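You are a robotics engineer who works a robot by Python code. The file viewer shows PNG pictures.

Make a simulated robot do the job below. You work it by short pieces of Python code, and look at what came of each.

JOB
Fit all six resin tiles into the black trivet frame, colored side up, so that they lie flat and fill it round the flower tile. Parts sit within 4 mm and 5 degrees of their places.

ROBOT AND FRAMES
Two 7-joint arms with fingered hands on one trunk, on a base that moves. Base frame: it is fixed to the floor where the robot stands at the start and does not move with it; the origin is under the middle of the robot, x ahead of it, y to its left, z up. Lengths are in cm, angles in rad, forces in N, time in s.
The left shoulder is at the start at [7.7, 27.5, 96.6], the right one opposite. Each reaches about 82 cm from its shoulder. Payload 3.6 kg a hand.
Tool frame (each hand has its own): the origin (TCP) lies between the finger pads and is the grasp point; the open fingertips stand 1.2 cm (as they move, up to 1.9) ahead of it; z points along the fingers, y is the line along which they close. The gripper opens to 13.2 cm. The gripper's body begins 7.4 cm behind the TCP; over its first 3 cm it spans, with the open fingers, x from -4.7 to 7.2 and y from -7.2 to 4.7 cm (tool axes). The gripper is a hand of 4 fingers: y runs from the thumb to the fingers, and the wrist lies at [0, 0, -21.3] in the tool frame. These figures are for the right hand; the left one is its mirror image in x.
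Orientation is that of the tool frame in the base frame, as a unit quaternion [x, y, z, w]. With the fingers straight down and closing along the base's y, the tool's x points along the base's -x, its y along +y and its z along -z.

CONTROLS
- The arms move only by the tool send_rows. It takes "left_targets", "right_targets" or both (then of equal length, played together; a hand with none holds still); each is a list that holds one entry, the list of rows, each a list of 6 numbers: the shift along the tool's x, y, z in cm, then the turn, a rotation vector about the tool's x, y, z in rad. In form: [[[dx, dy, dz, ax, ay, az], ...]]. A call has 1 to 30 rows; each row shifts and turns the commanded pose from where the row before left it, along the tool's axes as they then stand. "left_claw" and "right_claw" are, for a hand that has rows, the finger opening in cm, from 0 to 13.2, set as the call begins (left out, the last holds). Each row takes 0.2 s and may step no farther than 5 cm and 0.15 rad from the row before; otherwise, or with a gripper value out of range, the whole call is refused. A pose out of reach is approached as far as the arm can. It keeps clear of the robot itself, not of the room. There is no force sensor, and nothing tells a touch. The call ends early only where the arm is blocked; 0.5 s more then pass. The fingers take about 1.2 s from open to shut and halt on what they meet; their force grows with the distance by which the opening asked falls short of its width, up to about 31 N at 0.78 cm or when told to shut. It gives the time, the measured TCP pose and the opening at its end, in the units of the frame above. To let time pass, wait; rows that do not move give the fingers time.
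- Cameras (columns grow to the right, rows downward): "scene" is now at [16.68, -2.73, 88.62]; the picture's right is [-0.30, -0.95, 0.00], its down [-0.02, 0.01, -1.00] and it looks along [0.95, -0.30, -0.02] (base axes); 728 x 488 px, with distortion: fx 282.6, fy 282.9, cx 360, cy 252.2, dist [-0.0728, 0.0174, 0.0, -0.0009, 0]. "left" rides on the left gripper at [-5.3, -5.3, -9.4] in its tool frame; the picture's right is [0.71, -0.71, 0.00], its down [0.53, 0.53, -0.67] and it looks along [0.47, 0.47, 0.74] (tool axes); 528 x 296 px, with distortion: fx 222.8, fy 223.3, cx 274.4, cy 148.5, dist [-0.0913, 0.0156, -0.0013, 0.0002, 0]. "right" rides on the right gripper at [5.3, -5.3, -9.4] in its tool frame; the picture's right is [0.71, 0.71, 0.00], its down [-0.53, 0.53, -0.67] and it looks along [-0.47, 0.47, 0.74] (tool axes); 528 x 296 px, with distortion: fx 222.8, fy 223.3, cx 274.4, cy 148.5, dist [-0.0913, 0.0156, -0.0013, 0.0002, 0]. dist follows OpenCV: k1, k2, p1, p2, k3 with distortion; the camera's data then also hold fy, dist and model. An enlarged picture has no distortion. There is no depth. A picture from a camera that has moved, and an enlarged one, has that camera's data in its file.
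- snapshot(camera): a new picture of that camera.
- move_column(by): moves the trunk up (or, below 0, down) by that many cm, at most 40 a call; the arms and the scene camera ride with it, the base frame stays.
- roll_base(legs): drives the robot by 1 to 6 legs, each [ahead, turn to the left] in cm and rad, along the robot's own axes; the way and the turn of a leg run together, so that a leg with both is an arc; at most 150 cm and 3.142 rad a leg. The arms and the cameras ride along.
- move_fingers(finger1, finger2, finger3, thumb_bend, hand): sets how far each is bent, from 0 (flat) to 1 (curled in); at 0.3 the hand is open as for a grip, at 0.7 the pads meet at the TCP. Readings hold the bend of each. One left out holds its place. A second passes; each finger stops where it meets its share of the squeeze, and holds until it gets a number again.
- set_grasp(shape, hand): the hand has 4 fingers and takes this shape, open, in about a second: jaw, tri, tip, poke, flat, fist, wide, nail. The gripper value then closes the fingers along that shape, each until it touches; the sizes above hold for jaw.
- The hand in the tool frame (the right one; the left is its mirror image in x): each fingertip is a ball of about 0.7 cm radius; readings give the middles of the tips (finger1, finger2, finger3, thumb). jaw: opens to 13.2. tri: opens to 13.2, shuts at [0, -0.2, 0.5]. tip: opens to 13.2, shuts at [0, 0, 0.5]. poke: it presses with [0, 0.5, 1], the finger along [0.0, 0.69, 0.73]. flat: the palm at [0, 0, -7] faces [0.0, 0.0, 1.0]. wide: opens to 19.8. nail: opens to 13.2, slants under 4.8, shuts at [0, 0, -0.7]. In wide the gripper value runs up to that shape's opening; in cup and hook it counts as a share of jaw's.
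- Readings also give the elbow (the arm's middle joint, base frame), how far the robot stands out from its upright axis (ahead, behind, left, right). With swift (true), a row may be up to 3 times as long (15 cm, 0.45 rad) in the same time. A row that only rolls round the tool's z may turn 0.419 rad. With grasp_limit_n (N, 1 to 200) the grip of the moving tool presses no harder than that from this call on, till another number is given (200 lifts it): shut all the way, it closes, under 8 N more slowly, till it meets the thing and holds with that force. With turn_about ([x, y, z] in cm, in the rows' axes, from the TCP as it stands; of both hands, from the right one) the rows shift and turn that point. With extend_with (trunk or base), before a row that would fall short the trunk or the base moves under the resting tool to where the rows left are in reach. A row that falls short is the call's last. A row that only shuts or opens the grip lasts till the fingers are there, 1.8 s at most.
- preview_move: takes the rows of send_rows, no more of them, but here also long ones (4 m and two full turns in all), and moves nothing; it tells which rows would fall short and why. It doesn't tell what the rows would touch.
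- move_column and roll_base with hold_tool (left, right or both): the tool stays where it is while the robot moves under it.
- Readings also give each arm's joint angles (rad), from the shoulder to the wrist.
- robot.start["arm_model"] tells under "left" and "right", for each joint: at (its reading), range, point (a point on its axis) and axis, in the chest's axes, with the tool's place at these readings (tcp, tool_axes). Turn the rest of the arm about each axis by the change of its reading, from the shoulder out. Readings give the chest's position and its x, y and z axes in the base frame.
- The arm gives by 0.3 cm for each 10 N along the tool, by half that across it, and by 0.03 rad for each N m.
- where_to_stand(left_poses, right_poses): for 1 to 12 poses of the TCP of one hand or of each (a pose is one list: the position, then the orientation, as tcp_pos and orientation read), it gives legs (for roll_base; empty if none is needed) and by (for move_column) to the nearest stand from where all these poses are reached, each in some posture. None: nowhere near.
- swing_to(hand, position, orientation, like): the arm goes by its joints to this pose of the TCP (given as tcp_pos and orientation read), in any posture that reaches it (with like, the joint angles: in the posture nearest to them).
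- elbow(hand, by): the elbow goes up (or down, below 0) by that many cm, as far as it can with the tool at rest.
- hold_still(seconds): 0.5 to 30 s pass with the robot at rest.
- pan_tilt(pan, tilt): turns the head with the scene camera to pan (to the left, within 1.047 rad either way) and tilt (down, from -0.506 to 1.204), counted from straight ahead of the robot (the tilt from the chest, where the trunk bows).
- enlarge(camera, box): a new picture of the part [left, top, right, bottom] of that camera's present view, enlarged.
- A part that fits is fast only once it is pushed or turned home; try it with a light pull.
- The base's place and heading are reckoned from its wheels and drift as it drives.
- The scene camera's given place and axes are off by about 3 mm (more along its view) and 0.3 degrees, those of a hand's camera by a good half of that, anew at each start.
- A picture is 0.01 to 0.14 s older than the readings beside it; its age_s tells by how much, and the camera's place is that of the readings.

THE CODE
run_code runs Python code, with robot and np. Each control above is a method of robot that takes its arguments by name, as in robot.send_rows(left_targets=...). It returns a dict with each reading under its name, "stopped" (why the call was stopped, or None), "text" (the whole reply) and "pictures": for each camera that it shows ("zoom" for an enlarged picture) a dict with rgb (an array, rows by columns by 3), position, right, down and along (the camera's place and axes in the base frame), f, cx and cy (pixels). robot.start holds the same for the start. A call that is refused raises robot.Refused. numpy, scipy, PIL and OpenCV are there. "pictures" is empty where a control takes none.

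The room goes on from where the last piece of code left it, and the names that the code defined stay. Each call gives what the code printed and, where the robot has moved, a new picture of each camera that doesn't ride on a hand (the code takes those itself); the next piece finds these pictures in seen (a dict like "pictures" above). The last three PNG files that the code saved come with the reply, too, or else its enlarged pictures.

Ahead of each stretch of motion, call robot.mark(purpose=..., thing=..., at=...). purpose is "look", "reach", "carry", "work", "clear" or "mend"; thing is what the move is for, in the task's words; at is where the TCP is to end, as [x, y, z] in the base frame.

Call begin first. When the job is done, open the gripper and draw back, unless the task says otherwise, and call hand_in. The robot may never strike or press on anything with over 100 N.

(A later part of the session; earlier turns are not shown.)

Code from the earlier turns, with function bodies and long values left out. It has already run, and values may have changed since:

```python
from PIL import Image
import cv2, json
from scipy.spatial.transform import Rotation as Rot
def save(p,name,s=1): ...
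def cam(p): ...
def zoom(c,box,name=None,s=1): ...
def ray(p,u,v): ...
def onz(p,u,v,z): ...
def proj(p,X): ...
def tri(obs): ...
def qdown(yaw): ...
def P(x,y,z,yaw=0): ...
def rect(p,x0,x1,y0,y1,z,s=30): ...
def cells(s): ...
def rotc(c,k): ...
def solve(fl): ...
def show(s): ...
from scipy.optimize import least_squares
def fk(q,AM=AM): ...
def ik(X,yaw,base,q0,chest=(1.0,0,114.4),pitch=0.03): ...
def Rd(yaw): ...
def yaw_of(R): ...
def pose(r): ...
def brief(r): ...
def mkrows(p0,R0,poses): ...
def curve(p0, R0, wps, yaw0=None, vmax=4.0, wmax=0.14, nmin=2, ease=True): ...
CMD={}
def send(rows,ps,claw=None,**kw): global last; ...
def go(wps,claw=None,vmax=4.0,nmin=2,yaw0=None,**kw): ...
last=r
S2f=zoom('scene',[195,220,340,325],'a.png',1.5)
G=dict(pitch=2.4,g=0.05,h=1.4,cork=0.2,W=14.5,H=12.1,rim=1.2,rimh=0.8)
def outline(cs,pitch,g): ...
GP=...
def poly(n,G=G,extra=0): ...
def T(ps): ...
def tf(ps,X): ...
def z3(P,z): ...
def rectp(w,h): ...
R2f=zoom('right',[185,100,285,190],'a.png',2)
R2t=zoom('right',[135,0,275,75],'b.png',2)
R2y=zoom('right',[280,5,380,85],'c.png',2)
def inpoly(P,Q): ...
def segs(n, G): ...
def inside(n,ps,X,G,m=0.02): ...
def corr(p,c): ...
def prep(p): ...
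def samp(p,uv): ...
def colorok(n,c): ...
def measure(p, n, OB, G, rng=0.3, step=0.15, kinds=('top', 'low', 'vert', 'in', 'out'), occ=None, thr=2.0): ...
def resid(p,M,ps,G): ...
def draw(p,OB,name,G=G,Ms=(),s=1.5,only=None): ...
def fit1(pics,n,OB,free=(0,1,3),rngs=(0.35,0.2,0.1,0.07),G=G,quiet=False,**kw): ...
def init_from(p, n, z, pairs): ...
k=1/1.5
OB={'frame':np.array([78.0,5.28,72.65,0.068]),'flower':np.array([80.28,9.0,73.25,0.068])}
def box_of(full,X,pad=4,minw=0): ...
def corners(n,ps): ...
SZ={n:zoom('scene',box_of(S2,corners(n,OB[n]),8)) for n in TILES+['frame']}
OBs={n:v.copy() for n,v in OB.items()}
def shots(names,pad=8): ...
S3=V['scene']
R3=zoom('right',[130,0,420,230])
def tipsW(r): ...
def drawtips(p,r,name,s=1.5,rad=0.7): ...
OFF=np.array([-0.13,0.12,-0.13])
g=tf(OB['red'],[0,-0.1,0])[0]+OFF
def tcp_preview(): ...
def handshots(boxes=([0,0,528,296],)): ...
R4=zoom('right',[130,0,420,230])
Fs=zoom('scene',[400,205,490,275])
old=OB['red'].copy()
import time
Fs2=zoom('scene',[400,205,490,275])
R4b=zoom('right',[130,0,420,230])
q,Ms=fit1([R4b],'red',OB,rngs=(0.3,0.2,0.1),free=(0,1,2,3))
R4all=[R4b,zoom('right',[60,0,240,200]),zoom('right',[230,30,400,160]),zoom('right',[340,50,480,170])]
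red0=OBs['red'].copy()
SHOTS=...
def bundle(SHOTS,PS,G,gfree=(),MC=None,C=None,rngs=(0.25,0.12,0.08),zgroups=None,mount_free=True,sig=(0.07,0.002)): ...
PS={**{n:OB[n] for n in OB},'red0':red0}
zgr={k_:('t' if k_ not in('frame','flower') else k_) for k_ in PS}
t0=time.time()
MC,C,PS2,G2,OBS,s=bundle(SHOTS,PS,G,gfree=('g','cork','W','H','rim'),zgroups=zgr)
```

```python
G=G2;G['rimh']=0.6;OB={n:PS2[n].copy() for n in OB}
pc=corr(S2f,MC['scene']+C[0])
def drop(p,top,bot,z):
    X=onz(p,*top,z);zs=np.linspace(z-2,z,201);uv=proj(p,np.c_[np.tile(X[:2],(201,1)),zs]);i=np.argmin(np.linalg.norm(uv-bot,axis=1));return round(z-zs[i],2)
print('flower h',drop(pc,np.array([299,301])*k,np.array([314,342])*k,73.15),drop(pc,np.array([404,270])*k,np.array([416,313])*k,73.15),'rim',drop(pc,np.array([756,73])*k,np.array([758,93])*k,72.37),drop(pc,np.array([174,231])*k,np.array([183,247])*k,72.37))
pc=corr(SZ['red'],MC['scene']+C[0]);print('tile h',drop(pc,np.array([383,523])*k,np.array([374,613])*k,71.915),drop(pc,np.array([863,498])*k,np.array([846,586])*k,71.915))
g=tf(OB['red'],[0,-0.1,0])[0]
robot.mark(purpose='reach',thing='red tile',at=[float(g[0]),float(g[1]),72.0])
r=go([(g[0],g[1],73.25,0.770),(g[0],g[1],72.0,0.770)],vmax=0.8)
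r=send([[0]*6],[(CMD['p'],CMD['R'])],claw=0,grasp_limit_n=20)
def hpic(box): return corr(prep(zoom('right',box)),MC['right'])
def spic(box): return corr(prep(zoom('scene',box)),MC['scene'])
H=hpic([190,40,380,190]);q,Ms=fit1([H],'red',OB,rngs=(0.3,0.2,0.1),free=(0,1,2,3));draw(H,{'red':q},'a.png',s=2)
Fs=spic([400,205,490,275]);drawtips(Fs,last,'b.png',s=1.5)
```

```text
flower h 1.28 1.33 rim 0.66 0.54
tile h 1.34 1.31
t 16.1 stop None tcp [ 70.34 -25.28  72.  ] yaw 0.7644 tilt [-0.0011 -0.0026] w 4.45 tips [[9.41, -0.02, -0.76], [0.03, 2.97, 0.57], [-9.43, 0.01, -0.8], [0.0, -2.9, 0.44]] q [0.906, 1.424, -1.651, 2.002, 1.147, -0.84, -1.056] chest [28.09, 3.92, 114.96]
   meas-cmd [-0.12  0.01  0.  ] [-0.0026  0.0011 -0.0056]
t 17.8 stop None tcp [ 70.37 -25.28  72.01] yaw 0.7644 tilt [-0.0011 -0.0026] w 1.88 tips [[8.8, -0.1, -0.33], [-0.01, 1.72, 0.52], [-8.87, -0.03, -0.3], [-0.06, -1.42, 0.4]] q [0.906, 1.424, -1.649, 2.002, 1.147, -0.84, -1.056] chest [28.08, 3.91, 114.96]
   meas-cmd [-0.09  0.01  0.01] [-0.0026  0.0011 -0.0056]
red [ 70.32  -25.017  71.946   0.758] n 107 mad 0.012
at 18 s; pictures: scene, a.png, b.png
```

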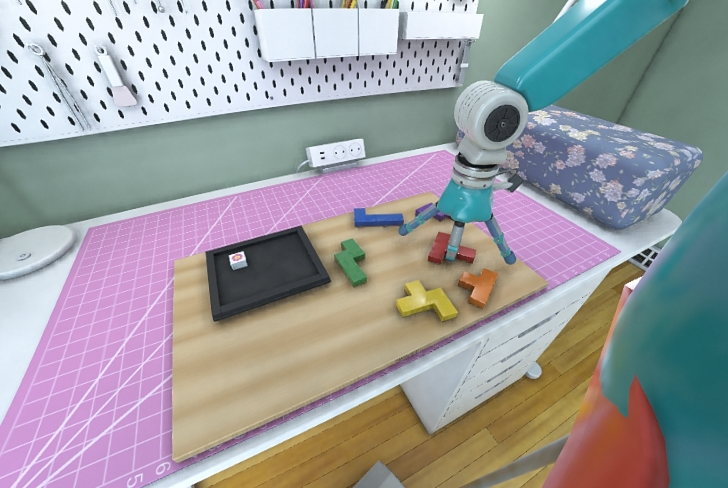

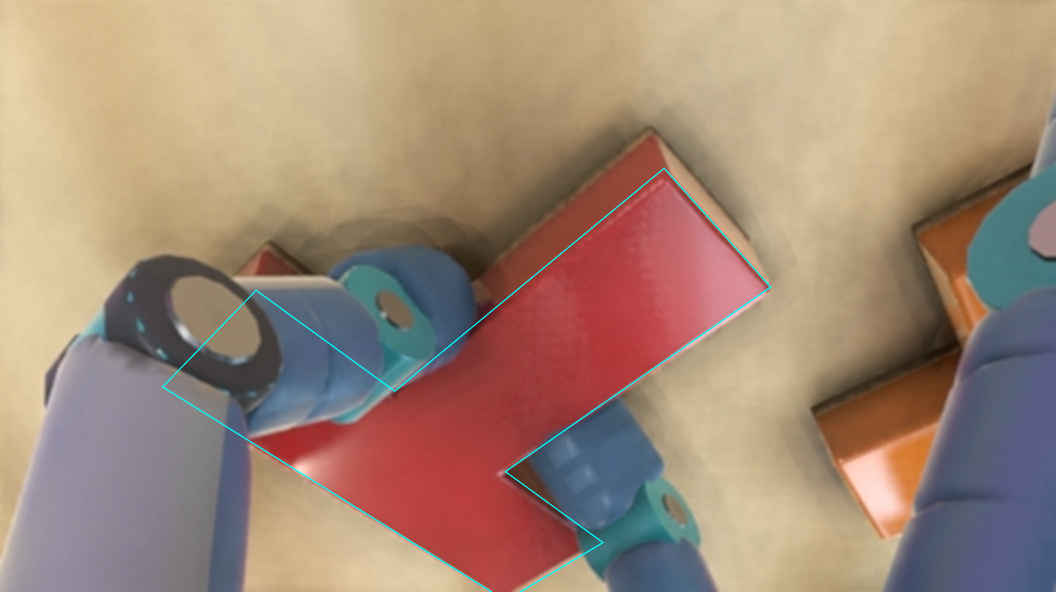

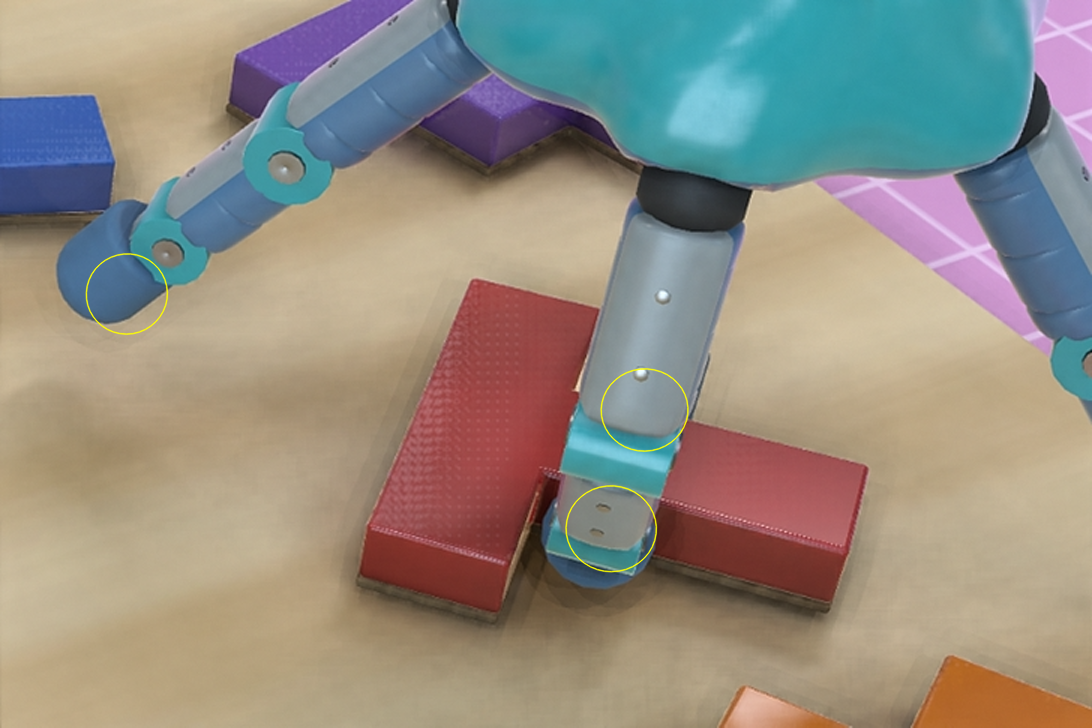

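```python
G.update(h=1.3,cork=0.2,W=14.51,H=12.11,g=0.055)
OB['red']=q.copy()
def target(n,du=0,dv=0,fr=None):
    fr=OB['frame'] if fr is None else fr
    X=tf(fr,[(GP[n][0]-2.5)*2.4+du,(GP[n][1]-2)*2.4+dv,0])[0];return np.array([X[0],X[1],X[2]+0.72,fr[3]])
def rel(n,ps,fr=None):
    fr=OB['frame'] if fr is None else fr
    R,t=T(fr);L=(np.array(ps[:3])-t)@R
    return np.array([L[0]-(GP[n][0]-2.5)*2.4,L[1]-(GP[n][1]-2)*2.4,L[2]-0.72,(ps[3]-fr[3]+np.pi)%(2*np.pi)-np.pi])
def tool_for(ps_now,ps_want,p_now,yaw_now):
    dth=(ps_want[3]-ps_now[3]+np.pi)%(2*np.pi)-np.pi
    p=np.array(ps_want[:3])+Rot.from_euler('z',dth).apply(np.array(p_now)-ps_now[:3]);return np.r_[p,yaw_now+dth]
CMD['p']=np.array([70.38,-25.28,72.0]);CMD['R']=Rot.from_rotvec([-0.002,0.001,0])*Rd(0.766)
tg=target('red',-0.03,0.0);tg[2]+=1.0
w=tool_for(OB['red'],tg,CMD['p'],0.766);print(tg,w)
robot.mark(purpose='carry',thing='red tile',at=[float(w[0]),float(w[1]),float(w[2]-1.0)])
p0=CMD['p'].copy()
r=go([(p0[0],p0[1],73.2,0.766)],vmax=0.7)if False else None
def carry_rows(w,zc=76.3,yaw0=None,vmax=3.5):
    p0=CMD['p'].copy();y0=yaw_of(CMD['R']) if yaw0 is None else yaw0
    a=[(p0+[0,0,dz],CMD['R']) for dz in (0.5,1.3,2.3)]
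    p1=a[-1][0];w=np.array(w);d=w[:2]-p1[:2];D=np.linalg.norm(d);dy=w[3]-y0
    f1=min(0.3,3/D);f2=1-min(0.3,2.5/D)
    rows,ps=curve(p1,CMD['R'],[(*(p1[:2]+f1*d),zc,y0+f1*dy),(*(p1[:2]+f2*d),zc,y0+f2*dy),(w[0],w[1],w[2]+0.7,w[3])],yaw0=y0,vmax=vmax)
    ps=a+ps+[(w[:3]+[0,0,0.2],Rd(w[3])),(w[:3].copy(),Rd(w[3]))]
    return mkrows(p0,CMD['R'],ps),ps
rows,ps=carry_rows(w);print(len(rows),robot.preview_move(right_targets=[rows])['text'])
r=send(rows,ps)
OB['red']=tg.copy()
H=hpic([130,20,420,230]);draw(H,OB,'a.png',s=2)
Fs=spic([195,220,340,325]);draw(Fs,OB,'b.png')
```

```text
[8.09443685e+01 2.15795721e+00 7.40913446e+01 6.88827122e-02] [8.08234571e+01 1.91656952e+00 7.41449394e+01 7.67495337e-02]
14 every row is in reach
right fingertips at the last pose, as now bent (base frame): [[72.1, 1.3, 74.5], [80.7, 3.7, 73.7], [89.6, 2.7, 74.5], [81.0, 0.6, 73.8]]
t 20.9 stop None tcp [80.89  1.99 74.16] yaw 0.0820 tilt [-0.006  -0.0002] w 1.84 tips [[7.61, 0.0, 0.42], [0.01, 1.61, 0.41], [-7.61, -0.1, 0.43], [-0.05, -1.44, 0.55]] q [1.192, 0.668, -1.492, 1.353, 1.393, -1.175, -0.361] chest [28.11, 4.01, 114.74]
   meas-cmd [0.07 0.07 0.02] [-0.0002  0.006   0.0053]
at 21 s; pictures: scene, a.png, b.png
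```

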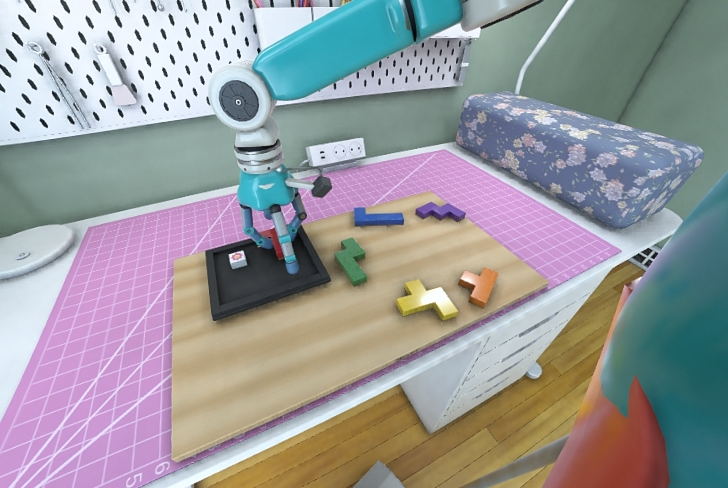

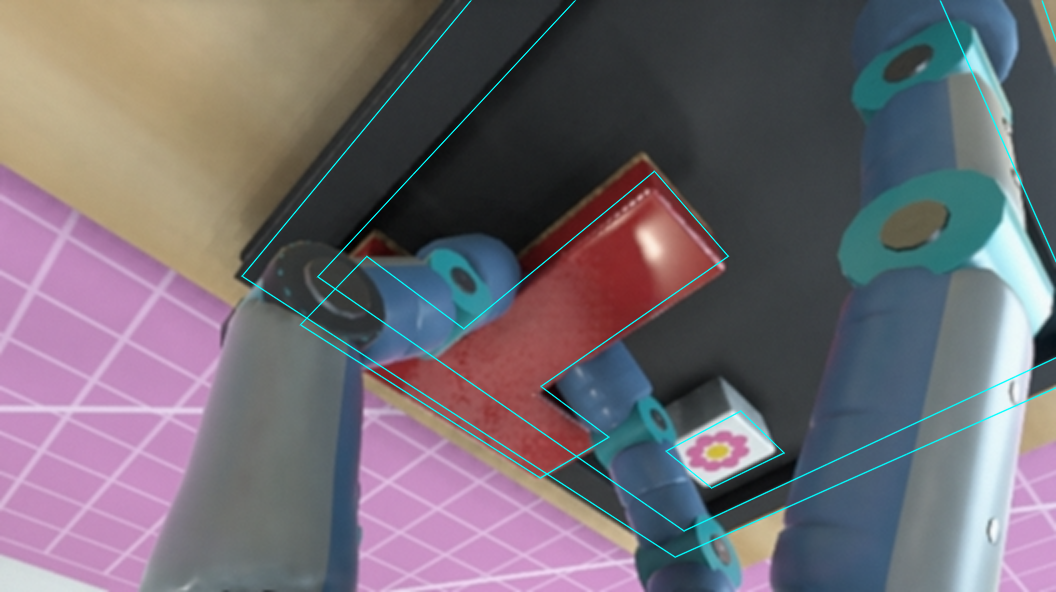

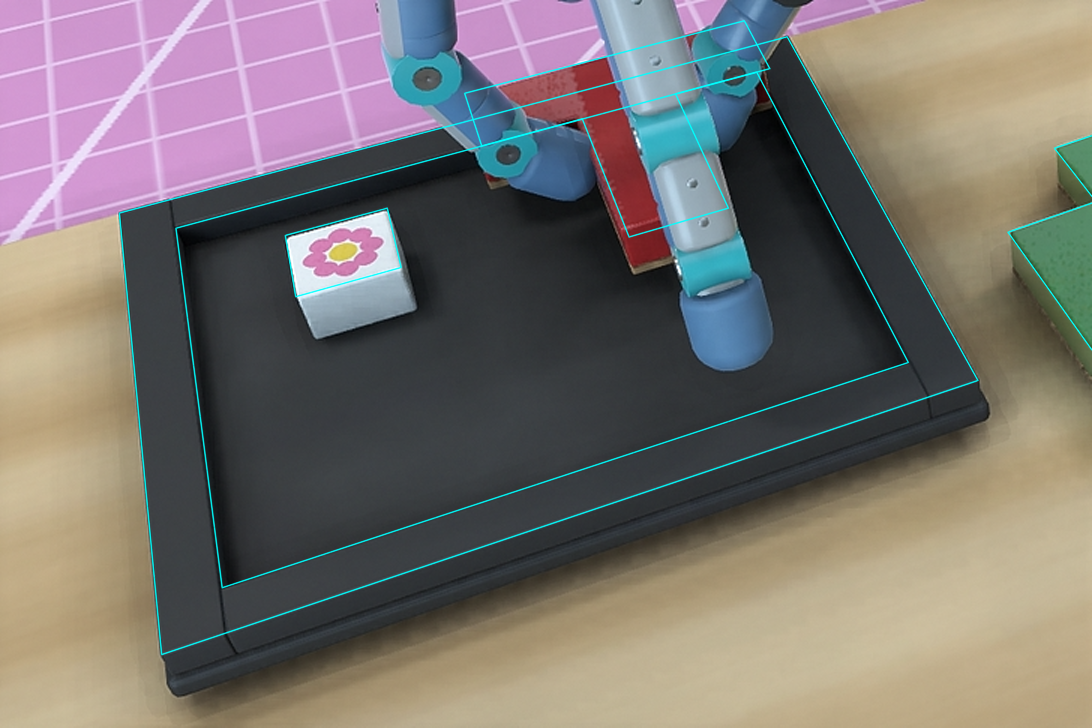

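```python
def localpts(M):
    SG=segs(M['n'],G);A=np.array([s[0] for s in SG])[M['I']];B=np.array([s[1] for s in SG])[M['I']]
    return A+(B-A)*M['t'][:,None]
def six(ps): return np.r_[ps,np.zeros(6-len(ps))]
def joint(shots,OB,free,use=None,rngs=(0.3,0.15,0.08,0.06),prior=None,C=None,quiet=False,occ=None):
    # shots: list of picture lists (one list = one camera pose); free: {name: dof}
    OB={n:six(np.array(v,float)) for n,v in OB.items()};use=use or list(OB);C=C or [np.zeros(6) for _ in shots]
    P0={n:OB[n].copy() for n in free};prior=prior or {}
    def unpack(x):
        c=[x[6*j:6*j+6] for j in range(len(shots))];i=6*len(shots);ob=dict(OB)
        for n,d in free.items():
            q=OB[n].copy();q[list(d)]=x[i:i+len(d)];i+=len(d);ob[n]=q
        return c,ob
    for rg in rngs:
        OBS=[]
        for j,pics in enumerate(shots):
            for p in pics:
                pc=corr(prep(p),C[j]);h,w=p['rgb'].shape[:2]
                for n in use:
                    M=measure(pc,n,OB,G,rg,step=0.2,occ=occ)
                    if M is not None and len(M['I'])>5: M['L']=localpts(M);OBS.append((j,p,n,M))
        def f(x,raw=False):
            c,ob=unpack(x);TT={n:T(ob[n]) for n in use};PC={}
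            E=[]
            for j,p,n,M in OBS:
                if id(p) not in PC: PC[id(p)]=corr(p,c[j])
                E.append(((proj(PC[id(p)],M['L']@TT[n][0].T+TT[n][1])-M['m'])*M['nr']).sum(1)/M['sc']*M['w'])
            if raw: return E
            e=np.concatenate(E);fs=max(0.015,rg/4);e=np.sign(e)*np.sqrt(np.log1p((e/fs)**2))*0.6
            pr=[((ob[n]-P0[n])/np.array(prior.get(n,[1,1,1,.2,.2,.2])))[list(d)] for n,d in free.items()]
            return np.concatenate([e]+[np.r_[a[:3]/0.1,a[3:]/0.003] for a in c]+pr)
        x0=np.concatenate(C+[OB[n][list(d)] for n,d in free.items()])
        s=least_squares(f,x0,max_nfev=10,x_scale='jac');C,OB=unpack(s.x)
    if not quiet:
        print('  '.join('%d:%s n%d %.3f'%(j,n[:3],len(e),np.median(np.abs(e))) for (j,p,n,M),e in zip(OBS,f(s.x,True))))
        print('C',np.round(C,3).tolist())
    return OB,C,OBS
def tilt_uv(ps):
    R,_=T(ps);return np.array([R[2,0],R[2,1]])  # rise per cm along u and v
def rep(n,ob): print(n,'rel du,dv,dz,dth',rel(n,ob[n],ob['frame']).round(3),'slope u,v',tilt_uv(ob[n]).round(3))
def drawj(j,p,ob,C,OBS,name,s=2): draw(corr(p,C[j]),ob,name,Ms=[M for jj,pp,n,M in OBS if pp is p],s=s)
t0=time.time()
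H2=hpic([200,50,380,200]);H3=hpic([130,0,330,130]);Fs2=spic([245,215,325,270])
o={n:OB[n] for n in('frame','flower','red')};o['red']=np.r_[o['red'],0,0]
ob,C_,OBS=joint([[H,H2,H3],[Fs,Fs2]],o,{'red':range(6),'flower':(0,1,2,3)},prior={'flower':[.05,.05,.05,.02,1,1]})
print(time.time()-t0);rep('red',ob);rep('flower',ob)
drawj(0,H,ob,C_,OBS,'a.png');drawj(1,Fs2,ob,C_,OBS,'b.png',1.5)
print(last['right_bend'])
```

```text
0:fra n97 0.005  0:flo n30 0.013  0:red n79 0.006  0:fra n34 0.007  0:flo n33 0.007  0:red n79 0.006  0:fra n35 0.003  0:red n43 0.002  1:fra n439 0.005  1:flo n34 0.007  1:red n22 0.004  1:fra n107 0.003  1:red n25 0.009
C [[0.113, -0.075, -0.005, -0.003, 0.002, 0.001], [0.04, 0.004, 0.026, -0.0, -0.001, 0.0]]
5.13083028793335
red rel du,dv,dz,dth [-0.159 -0.06   1.143  0.002] slope u,v [ 0.012 -0.035]
flower rel du,dv,dz,dth [-0.001 -0.026  0.014 -0.009] slope u,v [-0.  0.]
[0.27, 0.64, 0.27, 0.65]
at 21 s; pictures: a.png, b.png
```

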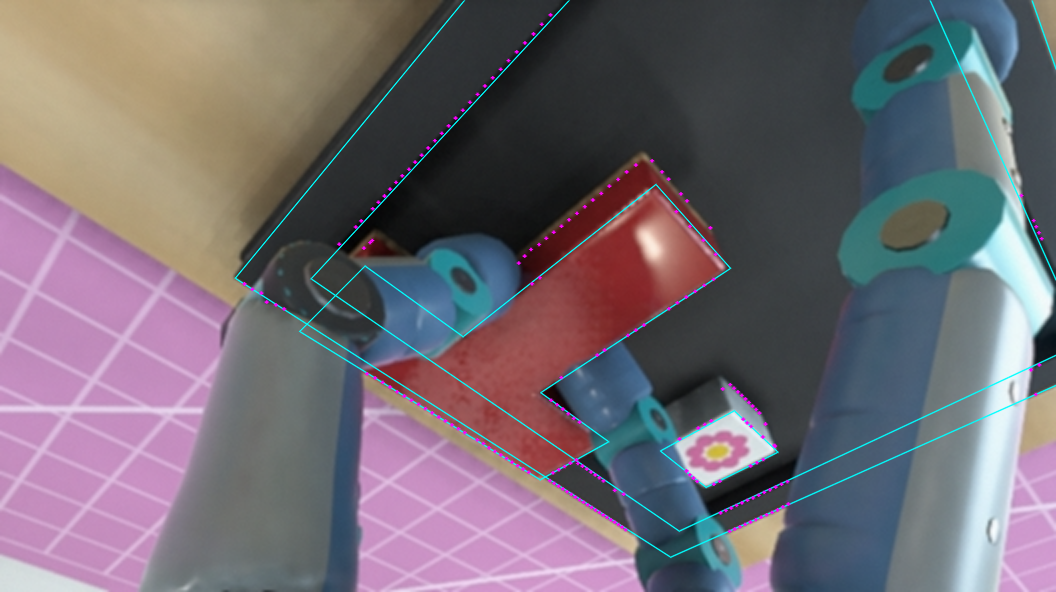

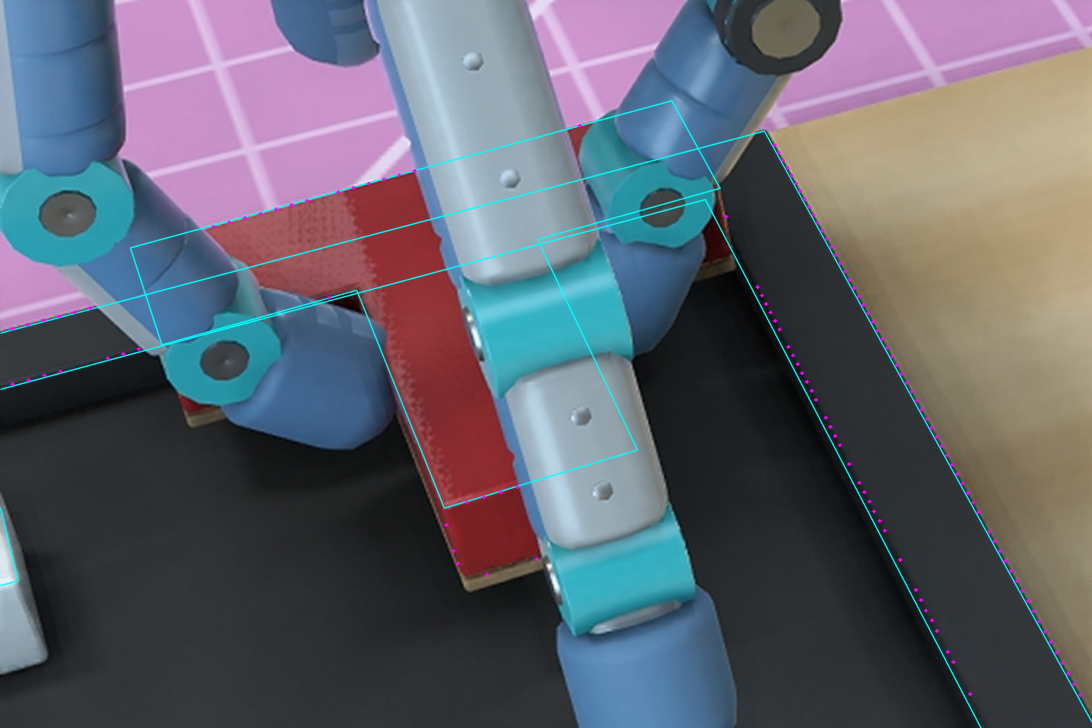

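```python
def enh(p,lo=10,hi=110):
    q=dict(p);q['rgb']=np.clip((p['rgb'].astype(float)-lo)/(hi-lo)*255,0,255).astype(np.uint8);return q
def drawthin(p,ob,name,s=2,only=None):
    im=cv2.resize(p['rgb'],None,fx=s,fy=s,interpolation=cv2.INTER_CUBIC)
    for n,ps in ob.items():
        if only and n not in only: continue
        for a,b,kd in segs(n,G):
            if kd in('top','in','out','floor'):
                X=tf(ps,np.linspace(a,b,int(np.linalg.norm(a-b)/0.4)+2));X=X[((X-p['position'])@np.array(p['along']))>1]
                if len(X)==0: continue
                for u in (proj(p,X)+0.5)*s-0.5:
                    if np.abs(u).max()<1e4: cv2.circle(im,tuple(np.round(u*16).astype(int).tolist()),20,(0,255,255) if kd!='floor' else (255,255,0),-1,cv2.LINE_AA,4)
    Image.fromarray(im).save(name)
drawthin(enh(corr(H3,C_[0])),ob,'a.png',2.5,only=['frame'])
drawthin(enh(corr(Fs,C_[1])),ob,'b.png',2,only=['frame'])
```

```text
at 21 s; pictures: a.png, b.png
```

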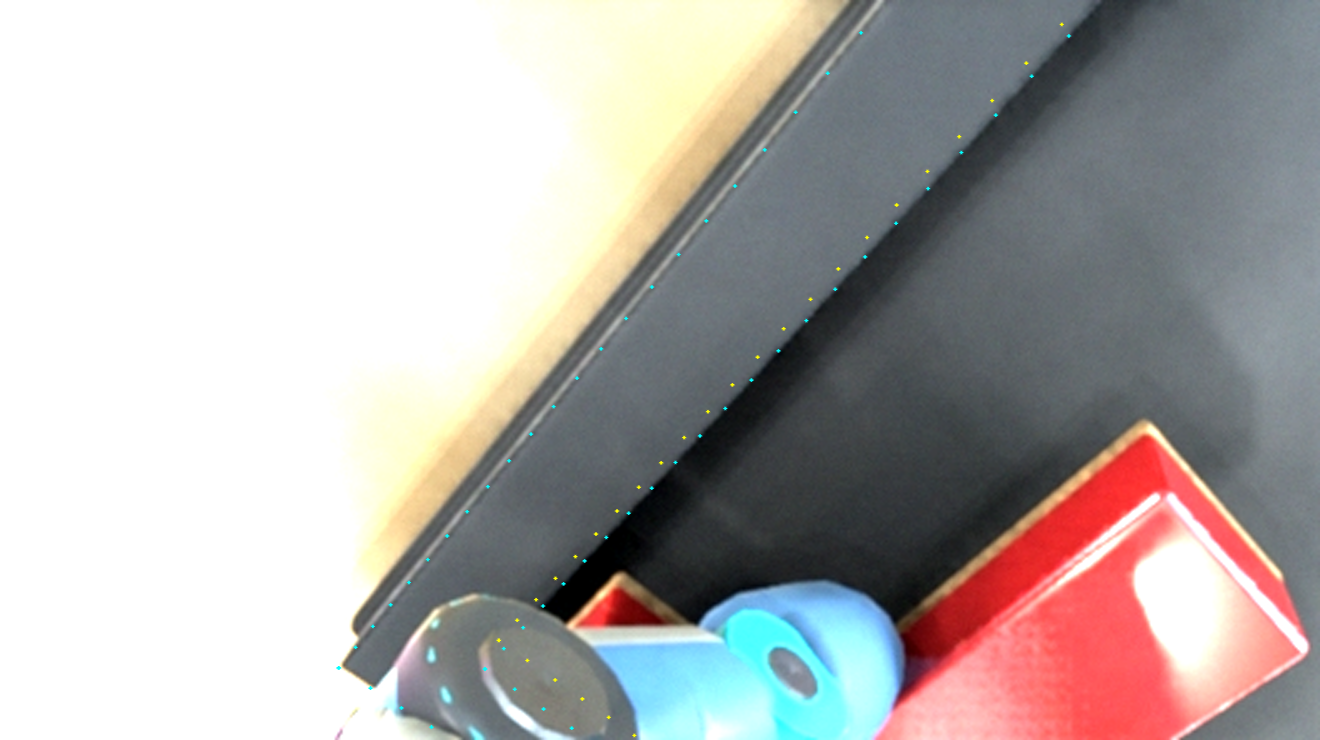

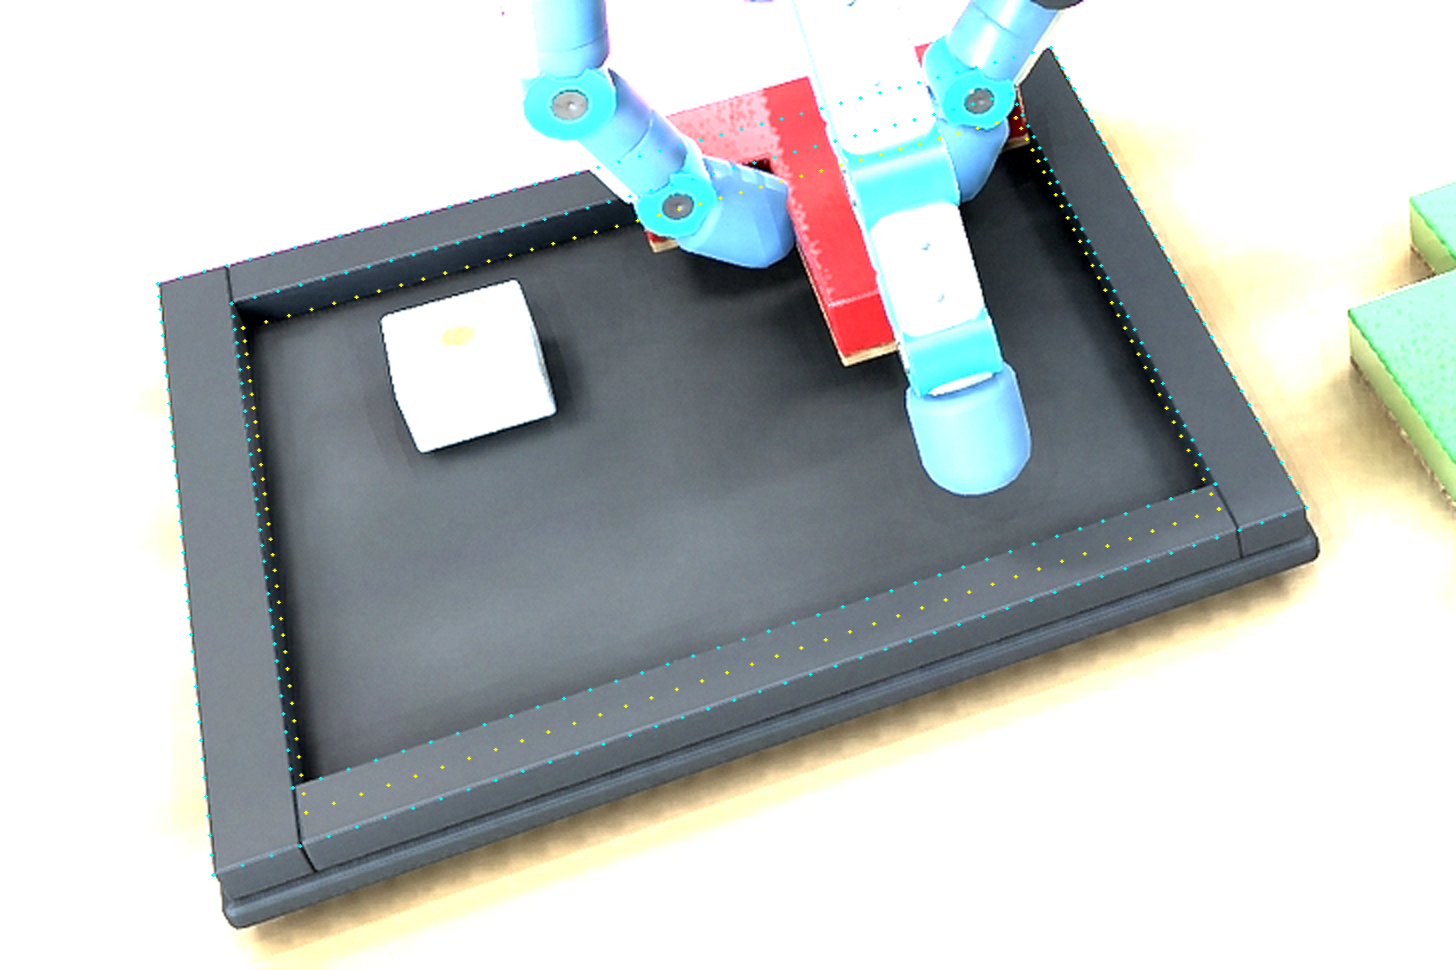

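```python
def fvec(du,dv,dz):
    R,_=T(OB['frame']);return R@np.array([du,dv,dz])
def nudge(steps,claw=None,dth=0,**kw):
    # steps: cumulative (du,dv,dz) in the frame's axes
    p0=CMD['p'].copy();R0=CMD['R'];ps=[]
    for i,s_ in enumerate(steps): ps.append((p0+fvec(*s_[:3]),Rot.from_euler('z',s_[3] if len(s_)>3 else dth)*R0))
    return send(mkrows(p0,R0,ps),ps,claw,**kw)
OB['red']=ob['red'].copy()
r=nudge([(0.04,0.03,-0.3),(0.08,0.07,-0.6),(0.12,0.11,-0.85)],claw=1.6)
print(r['right_bend'])
OB['red'][:3]+=fvec(0.12,0.11,-0.85)
def look(n,placed,hb=([130,20,420,230],[200,50,380,200],[130,0,330,130]),sb=None,free=None,prior=None,rngs=(0.3,0.15,0.08,0.06),show=True,dof=range(6)):
    global HP,SP
    HP=[hpic(b) for b in hb]
    if sb is None:
        sb=[[195,220,340,325],box_of(corr(S3,MC['scene']),corners(n,OB[n]),10)]
    SP=[spic(b) for b in sb]
    o={m:OB[m] for m in ['frame','flower']+list(placed)+[n]}
    fr={n:dof};fr.update(free or {})
    ob,C_,OBS=joint([HP,SP] if HP else [SP],o,fr,prior=prior,rngs=rngs)
    for m in fr:
        if m=='frame': print('frame',ob[m].round(3),(ob[m][:4]-OB[m][:4]).round(3))
        else: rep(m,ob)
    if show:
        if HP: drawthin(corr(HP[0],C_[0]),ob,'a.png',2.2,only=list(fr)+['frame'])
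        drawthin(corr(SP[-1],C_[-1]),ob,'b.png',1.5,only=list(fr)+['frame'])
    return ob
ob=look('red',[])
```

```text
t 22.0 stop None tcp [80.95  1.67 73.4 ] yaw 0.0820 tilt [-0.006  -0.0002] w 1.79 tips [[7.45, -0.01, 0.38], [0.01, 1.61, 0.41], [-7.52, -0.02, 0.36], [0.01, -1.56, 0.57]] q [1.178, 0.66, -1.496, 1.333, 1.384, -1.162, -0.372] chest [28.11, 4.02, 114.74]
   meas-cmd [ 0.01 -0.13  0.11] [-0.0002  0.006   0.0053]
[0.28, 0.64, 0.28, 0.65]
0:fra n123 0.003  0:flo n24 0.012  0:red n86 0.004  0:fra n37 0.007  0:flo n11 0.006  0:red n85 0.006  0:fra n32 0.001  0:red n32 0.006  1:fra n432 0.005  1:flo n28 0.008  1:red n19 0.036  1:fra n106 0.004  1:flo n15 0.007  1:red n12 0.025
C [[0.194, -0.013, 0.067, -0.001, 0.003, 0.003], [0.048, -0.001, 0.034, -0.0, -0.001, 0.001]]
red rel du,dv,dz,dth [ 0.038  0.057  0.169 -0.004] slope u,v [-0.    -0.029]
at 22 s; pictures: scene, a.png, b.png
```

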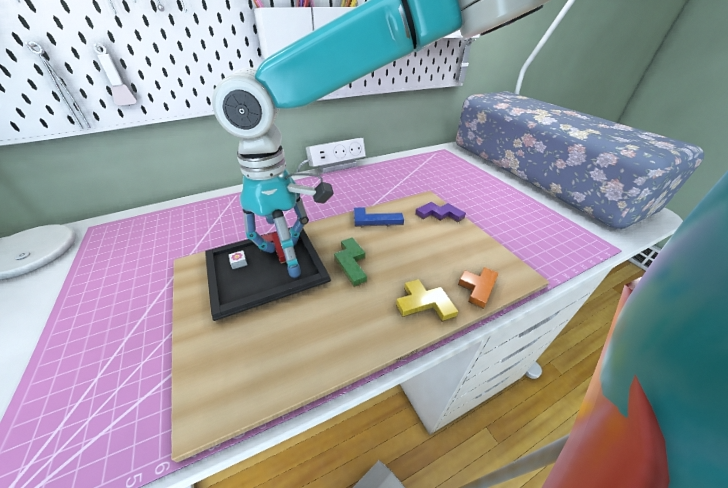

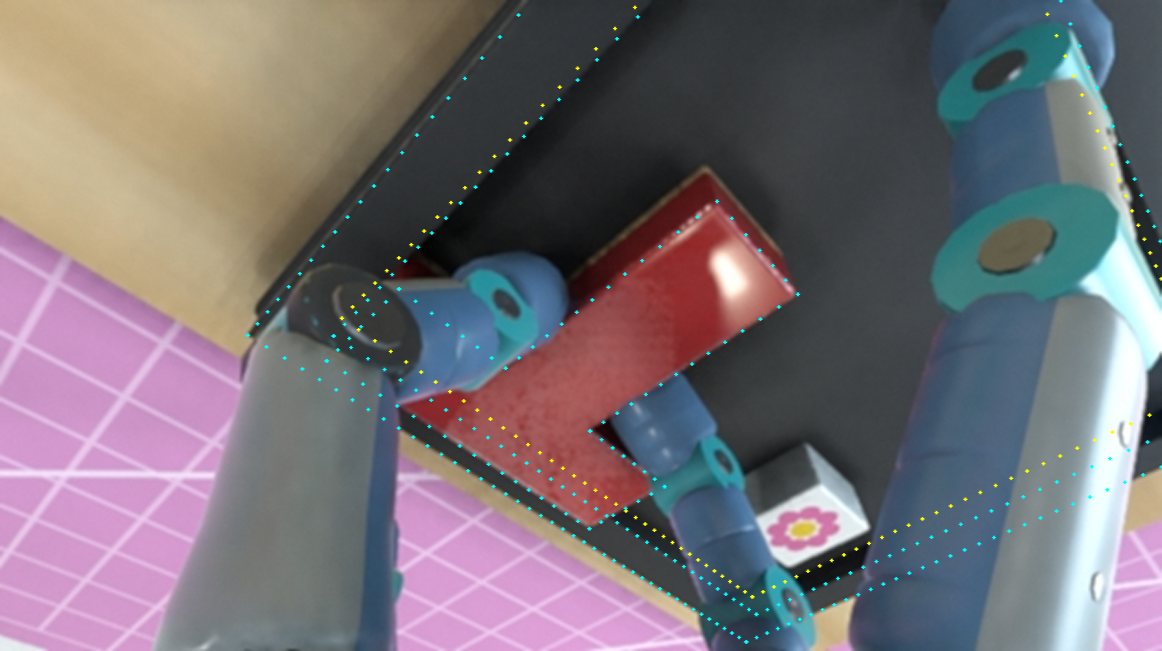

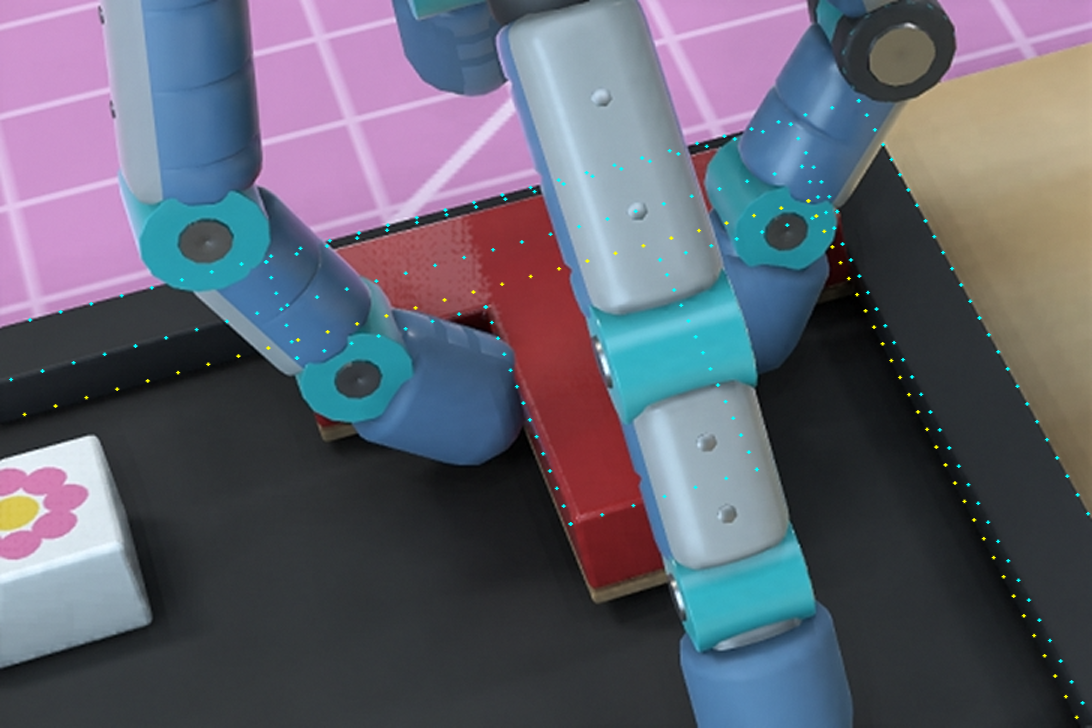

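```python
r=nudge([(-0.02,0,-0.12),(-0.03,0,-0.24)])
robot.mark(purpose='clear',thing='red tile',at=[float(CMD['p'][0]),float(CMD['p'][1]),75.5])
r=nudge([(0,0,0)],claw=3.1);print(r['right_bend'])
Fs2=spic([245,215,325,270]);save(Fs2,'c.png',1.5)
OB['red']=target('red')
ob=look('red',[],dof=(0,1,2,3,4,5))
```

```text
t 22.6 stop None tcp [80.96  1.79 73.13] yaw 0.0820 tilt [-0.006  -0.0002] w 1.8 tips [[7.45, -0.01, 0.38], [0.01, 1.61, 0.41], [-7.52, -0.02, 0.36], [0.01, -1.56, 0.57]] q [1.176, 0.656, -1.496, 1.328, 1.382, -1.161, -0.372] chest [28.11, 4.02, 114.74]
   meas-cmd [ 0.02 -0.04  0.08] [-0.0002  0.006   0.0053]
t 23.9 stop None tcp [80.91  1.88 73.1 ] yaw 0.0820 tilt [-0.006  -0.0002] w 3.03 tips [[9.24, -0.04, -0.63], [0.0, 2.22, 0.48], [-9.01, -0.07, -0.29], [0.01, -2.16, 0.47]] q [1.175, 0.654, -1.496, 1.326, 1.382, -1.159, -0.374] chest [28.11, 4.02, 114.74]
   meas-cmd [-0.03  0.05  0.05] [-0.0002  0.006   0.0053]
[0.11, 0.61, 0.11, 0.61]
0:fra n121 0.002  0:flo n18 0.004  0:red n101 0.005  0:fra n31 0.009  0:flo n11 0.007  0:red n90 0.004  0:fra n27 0.003  0:red n35 0.004  1:fra n412 0.005  1:flo n29 0.007  1:red n20 0.016  1:fra n97 0.004  1:flo n12 0.007  1:red n10 0.006
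C [[0.131, 0.012, 0.043, 0.003, 0.003, 0.003], [0.023, -0.009, 0.039, -0.0, -0.001, 0.0]]
red rel du,dv,dz,dth [-0.004 -0.039  0.111 -0.017] slope u,v [0.018 0.025]
at 24 s; pictures: scene, c.png, a.png, b.png
```

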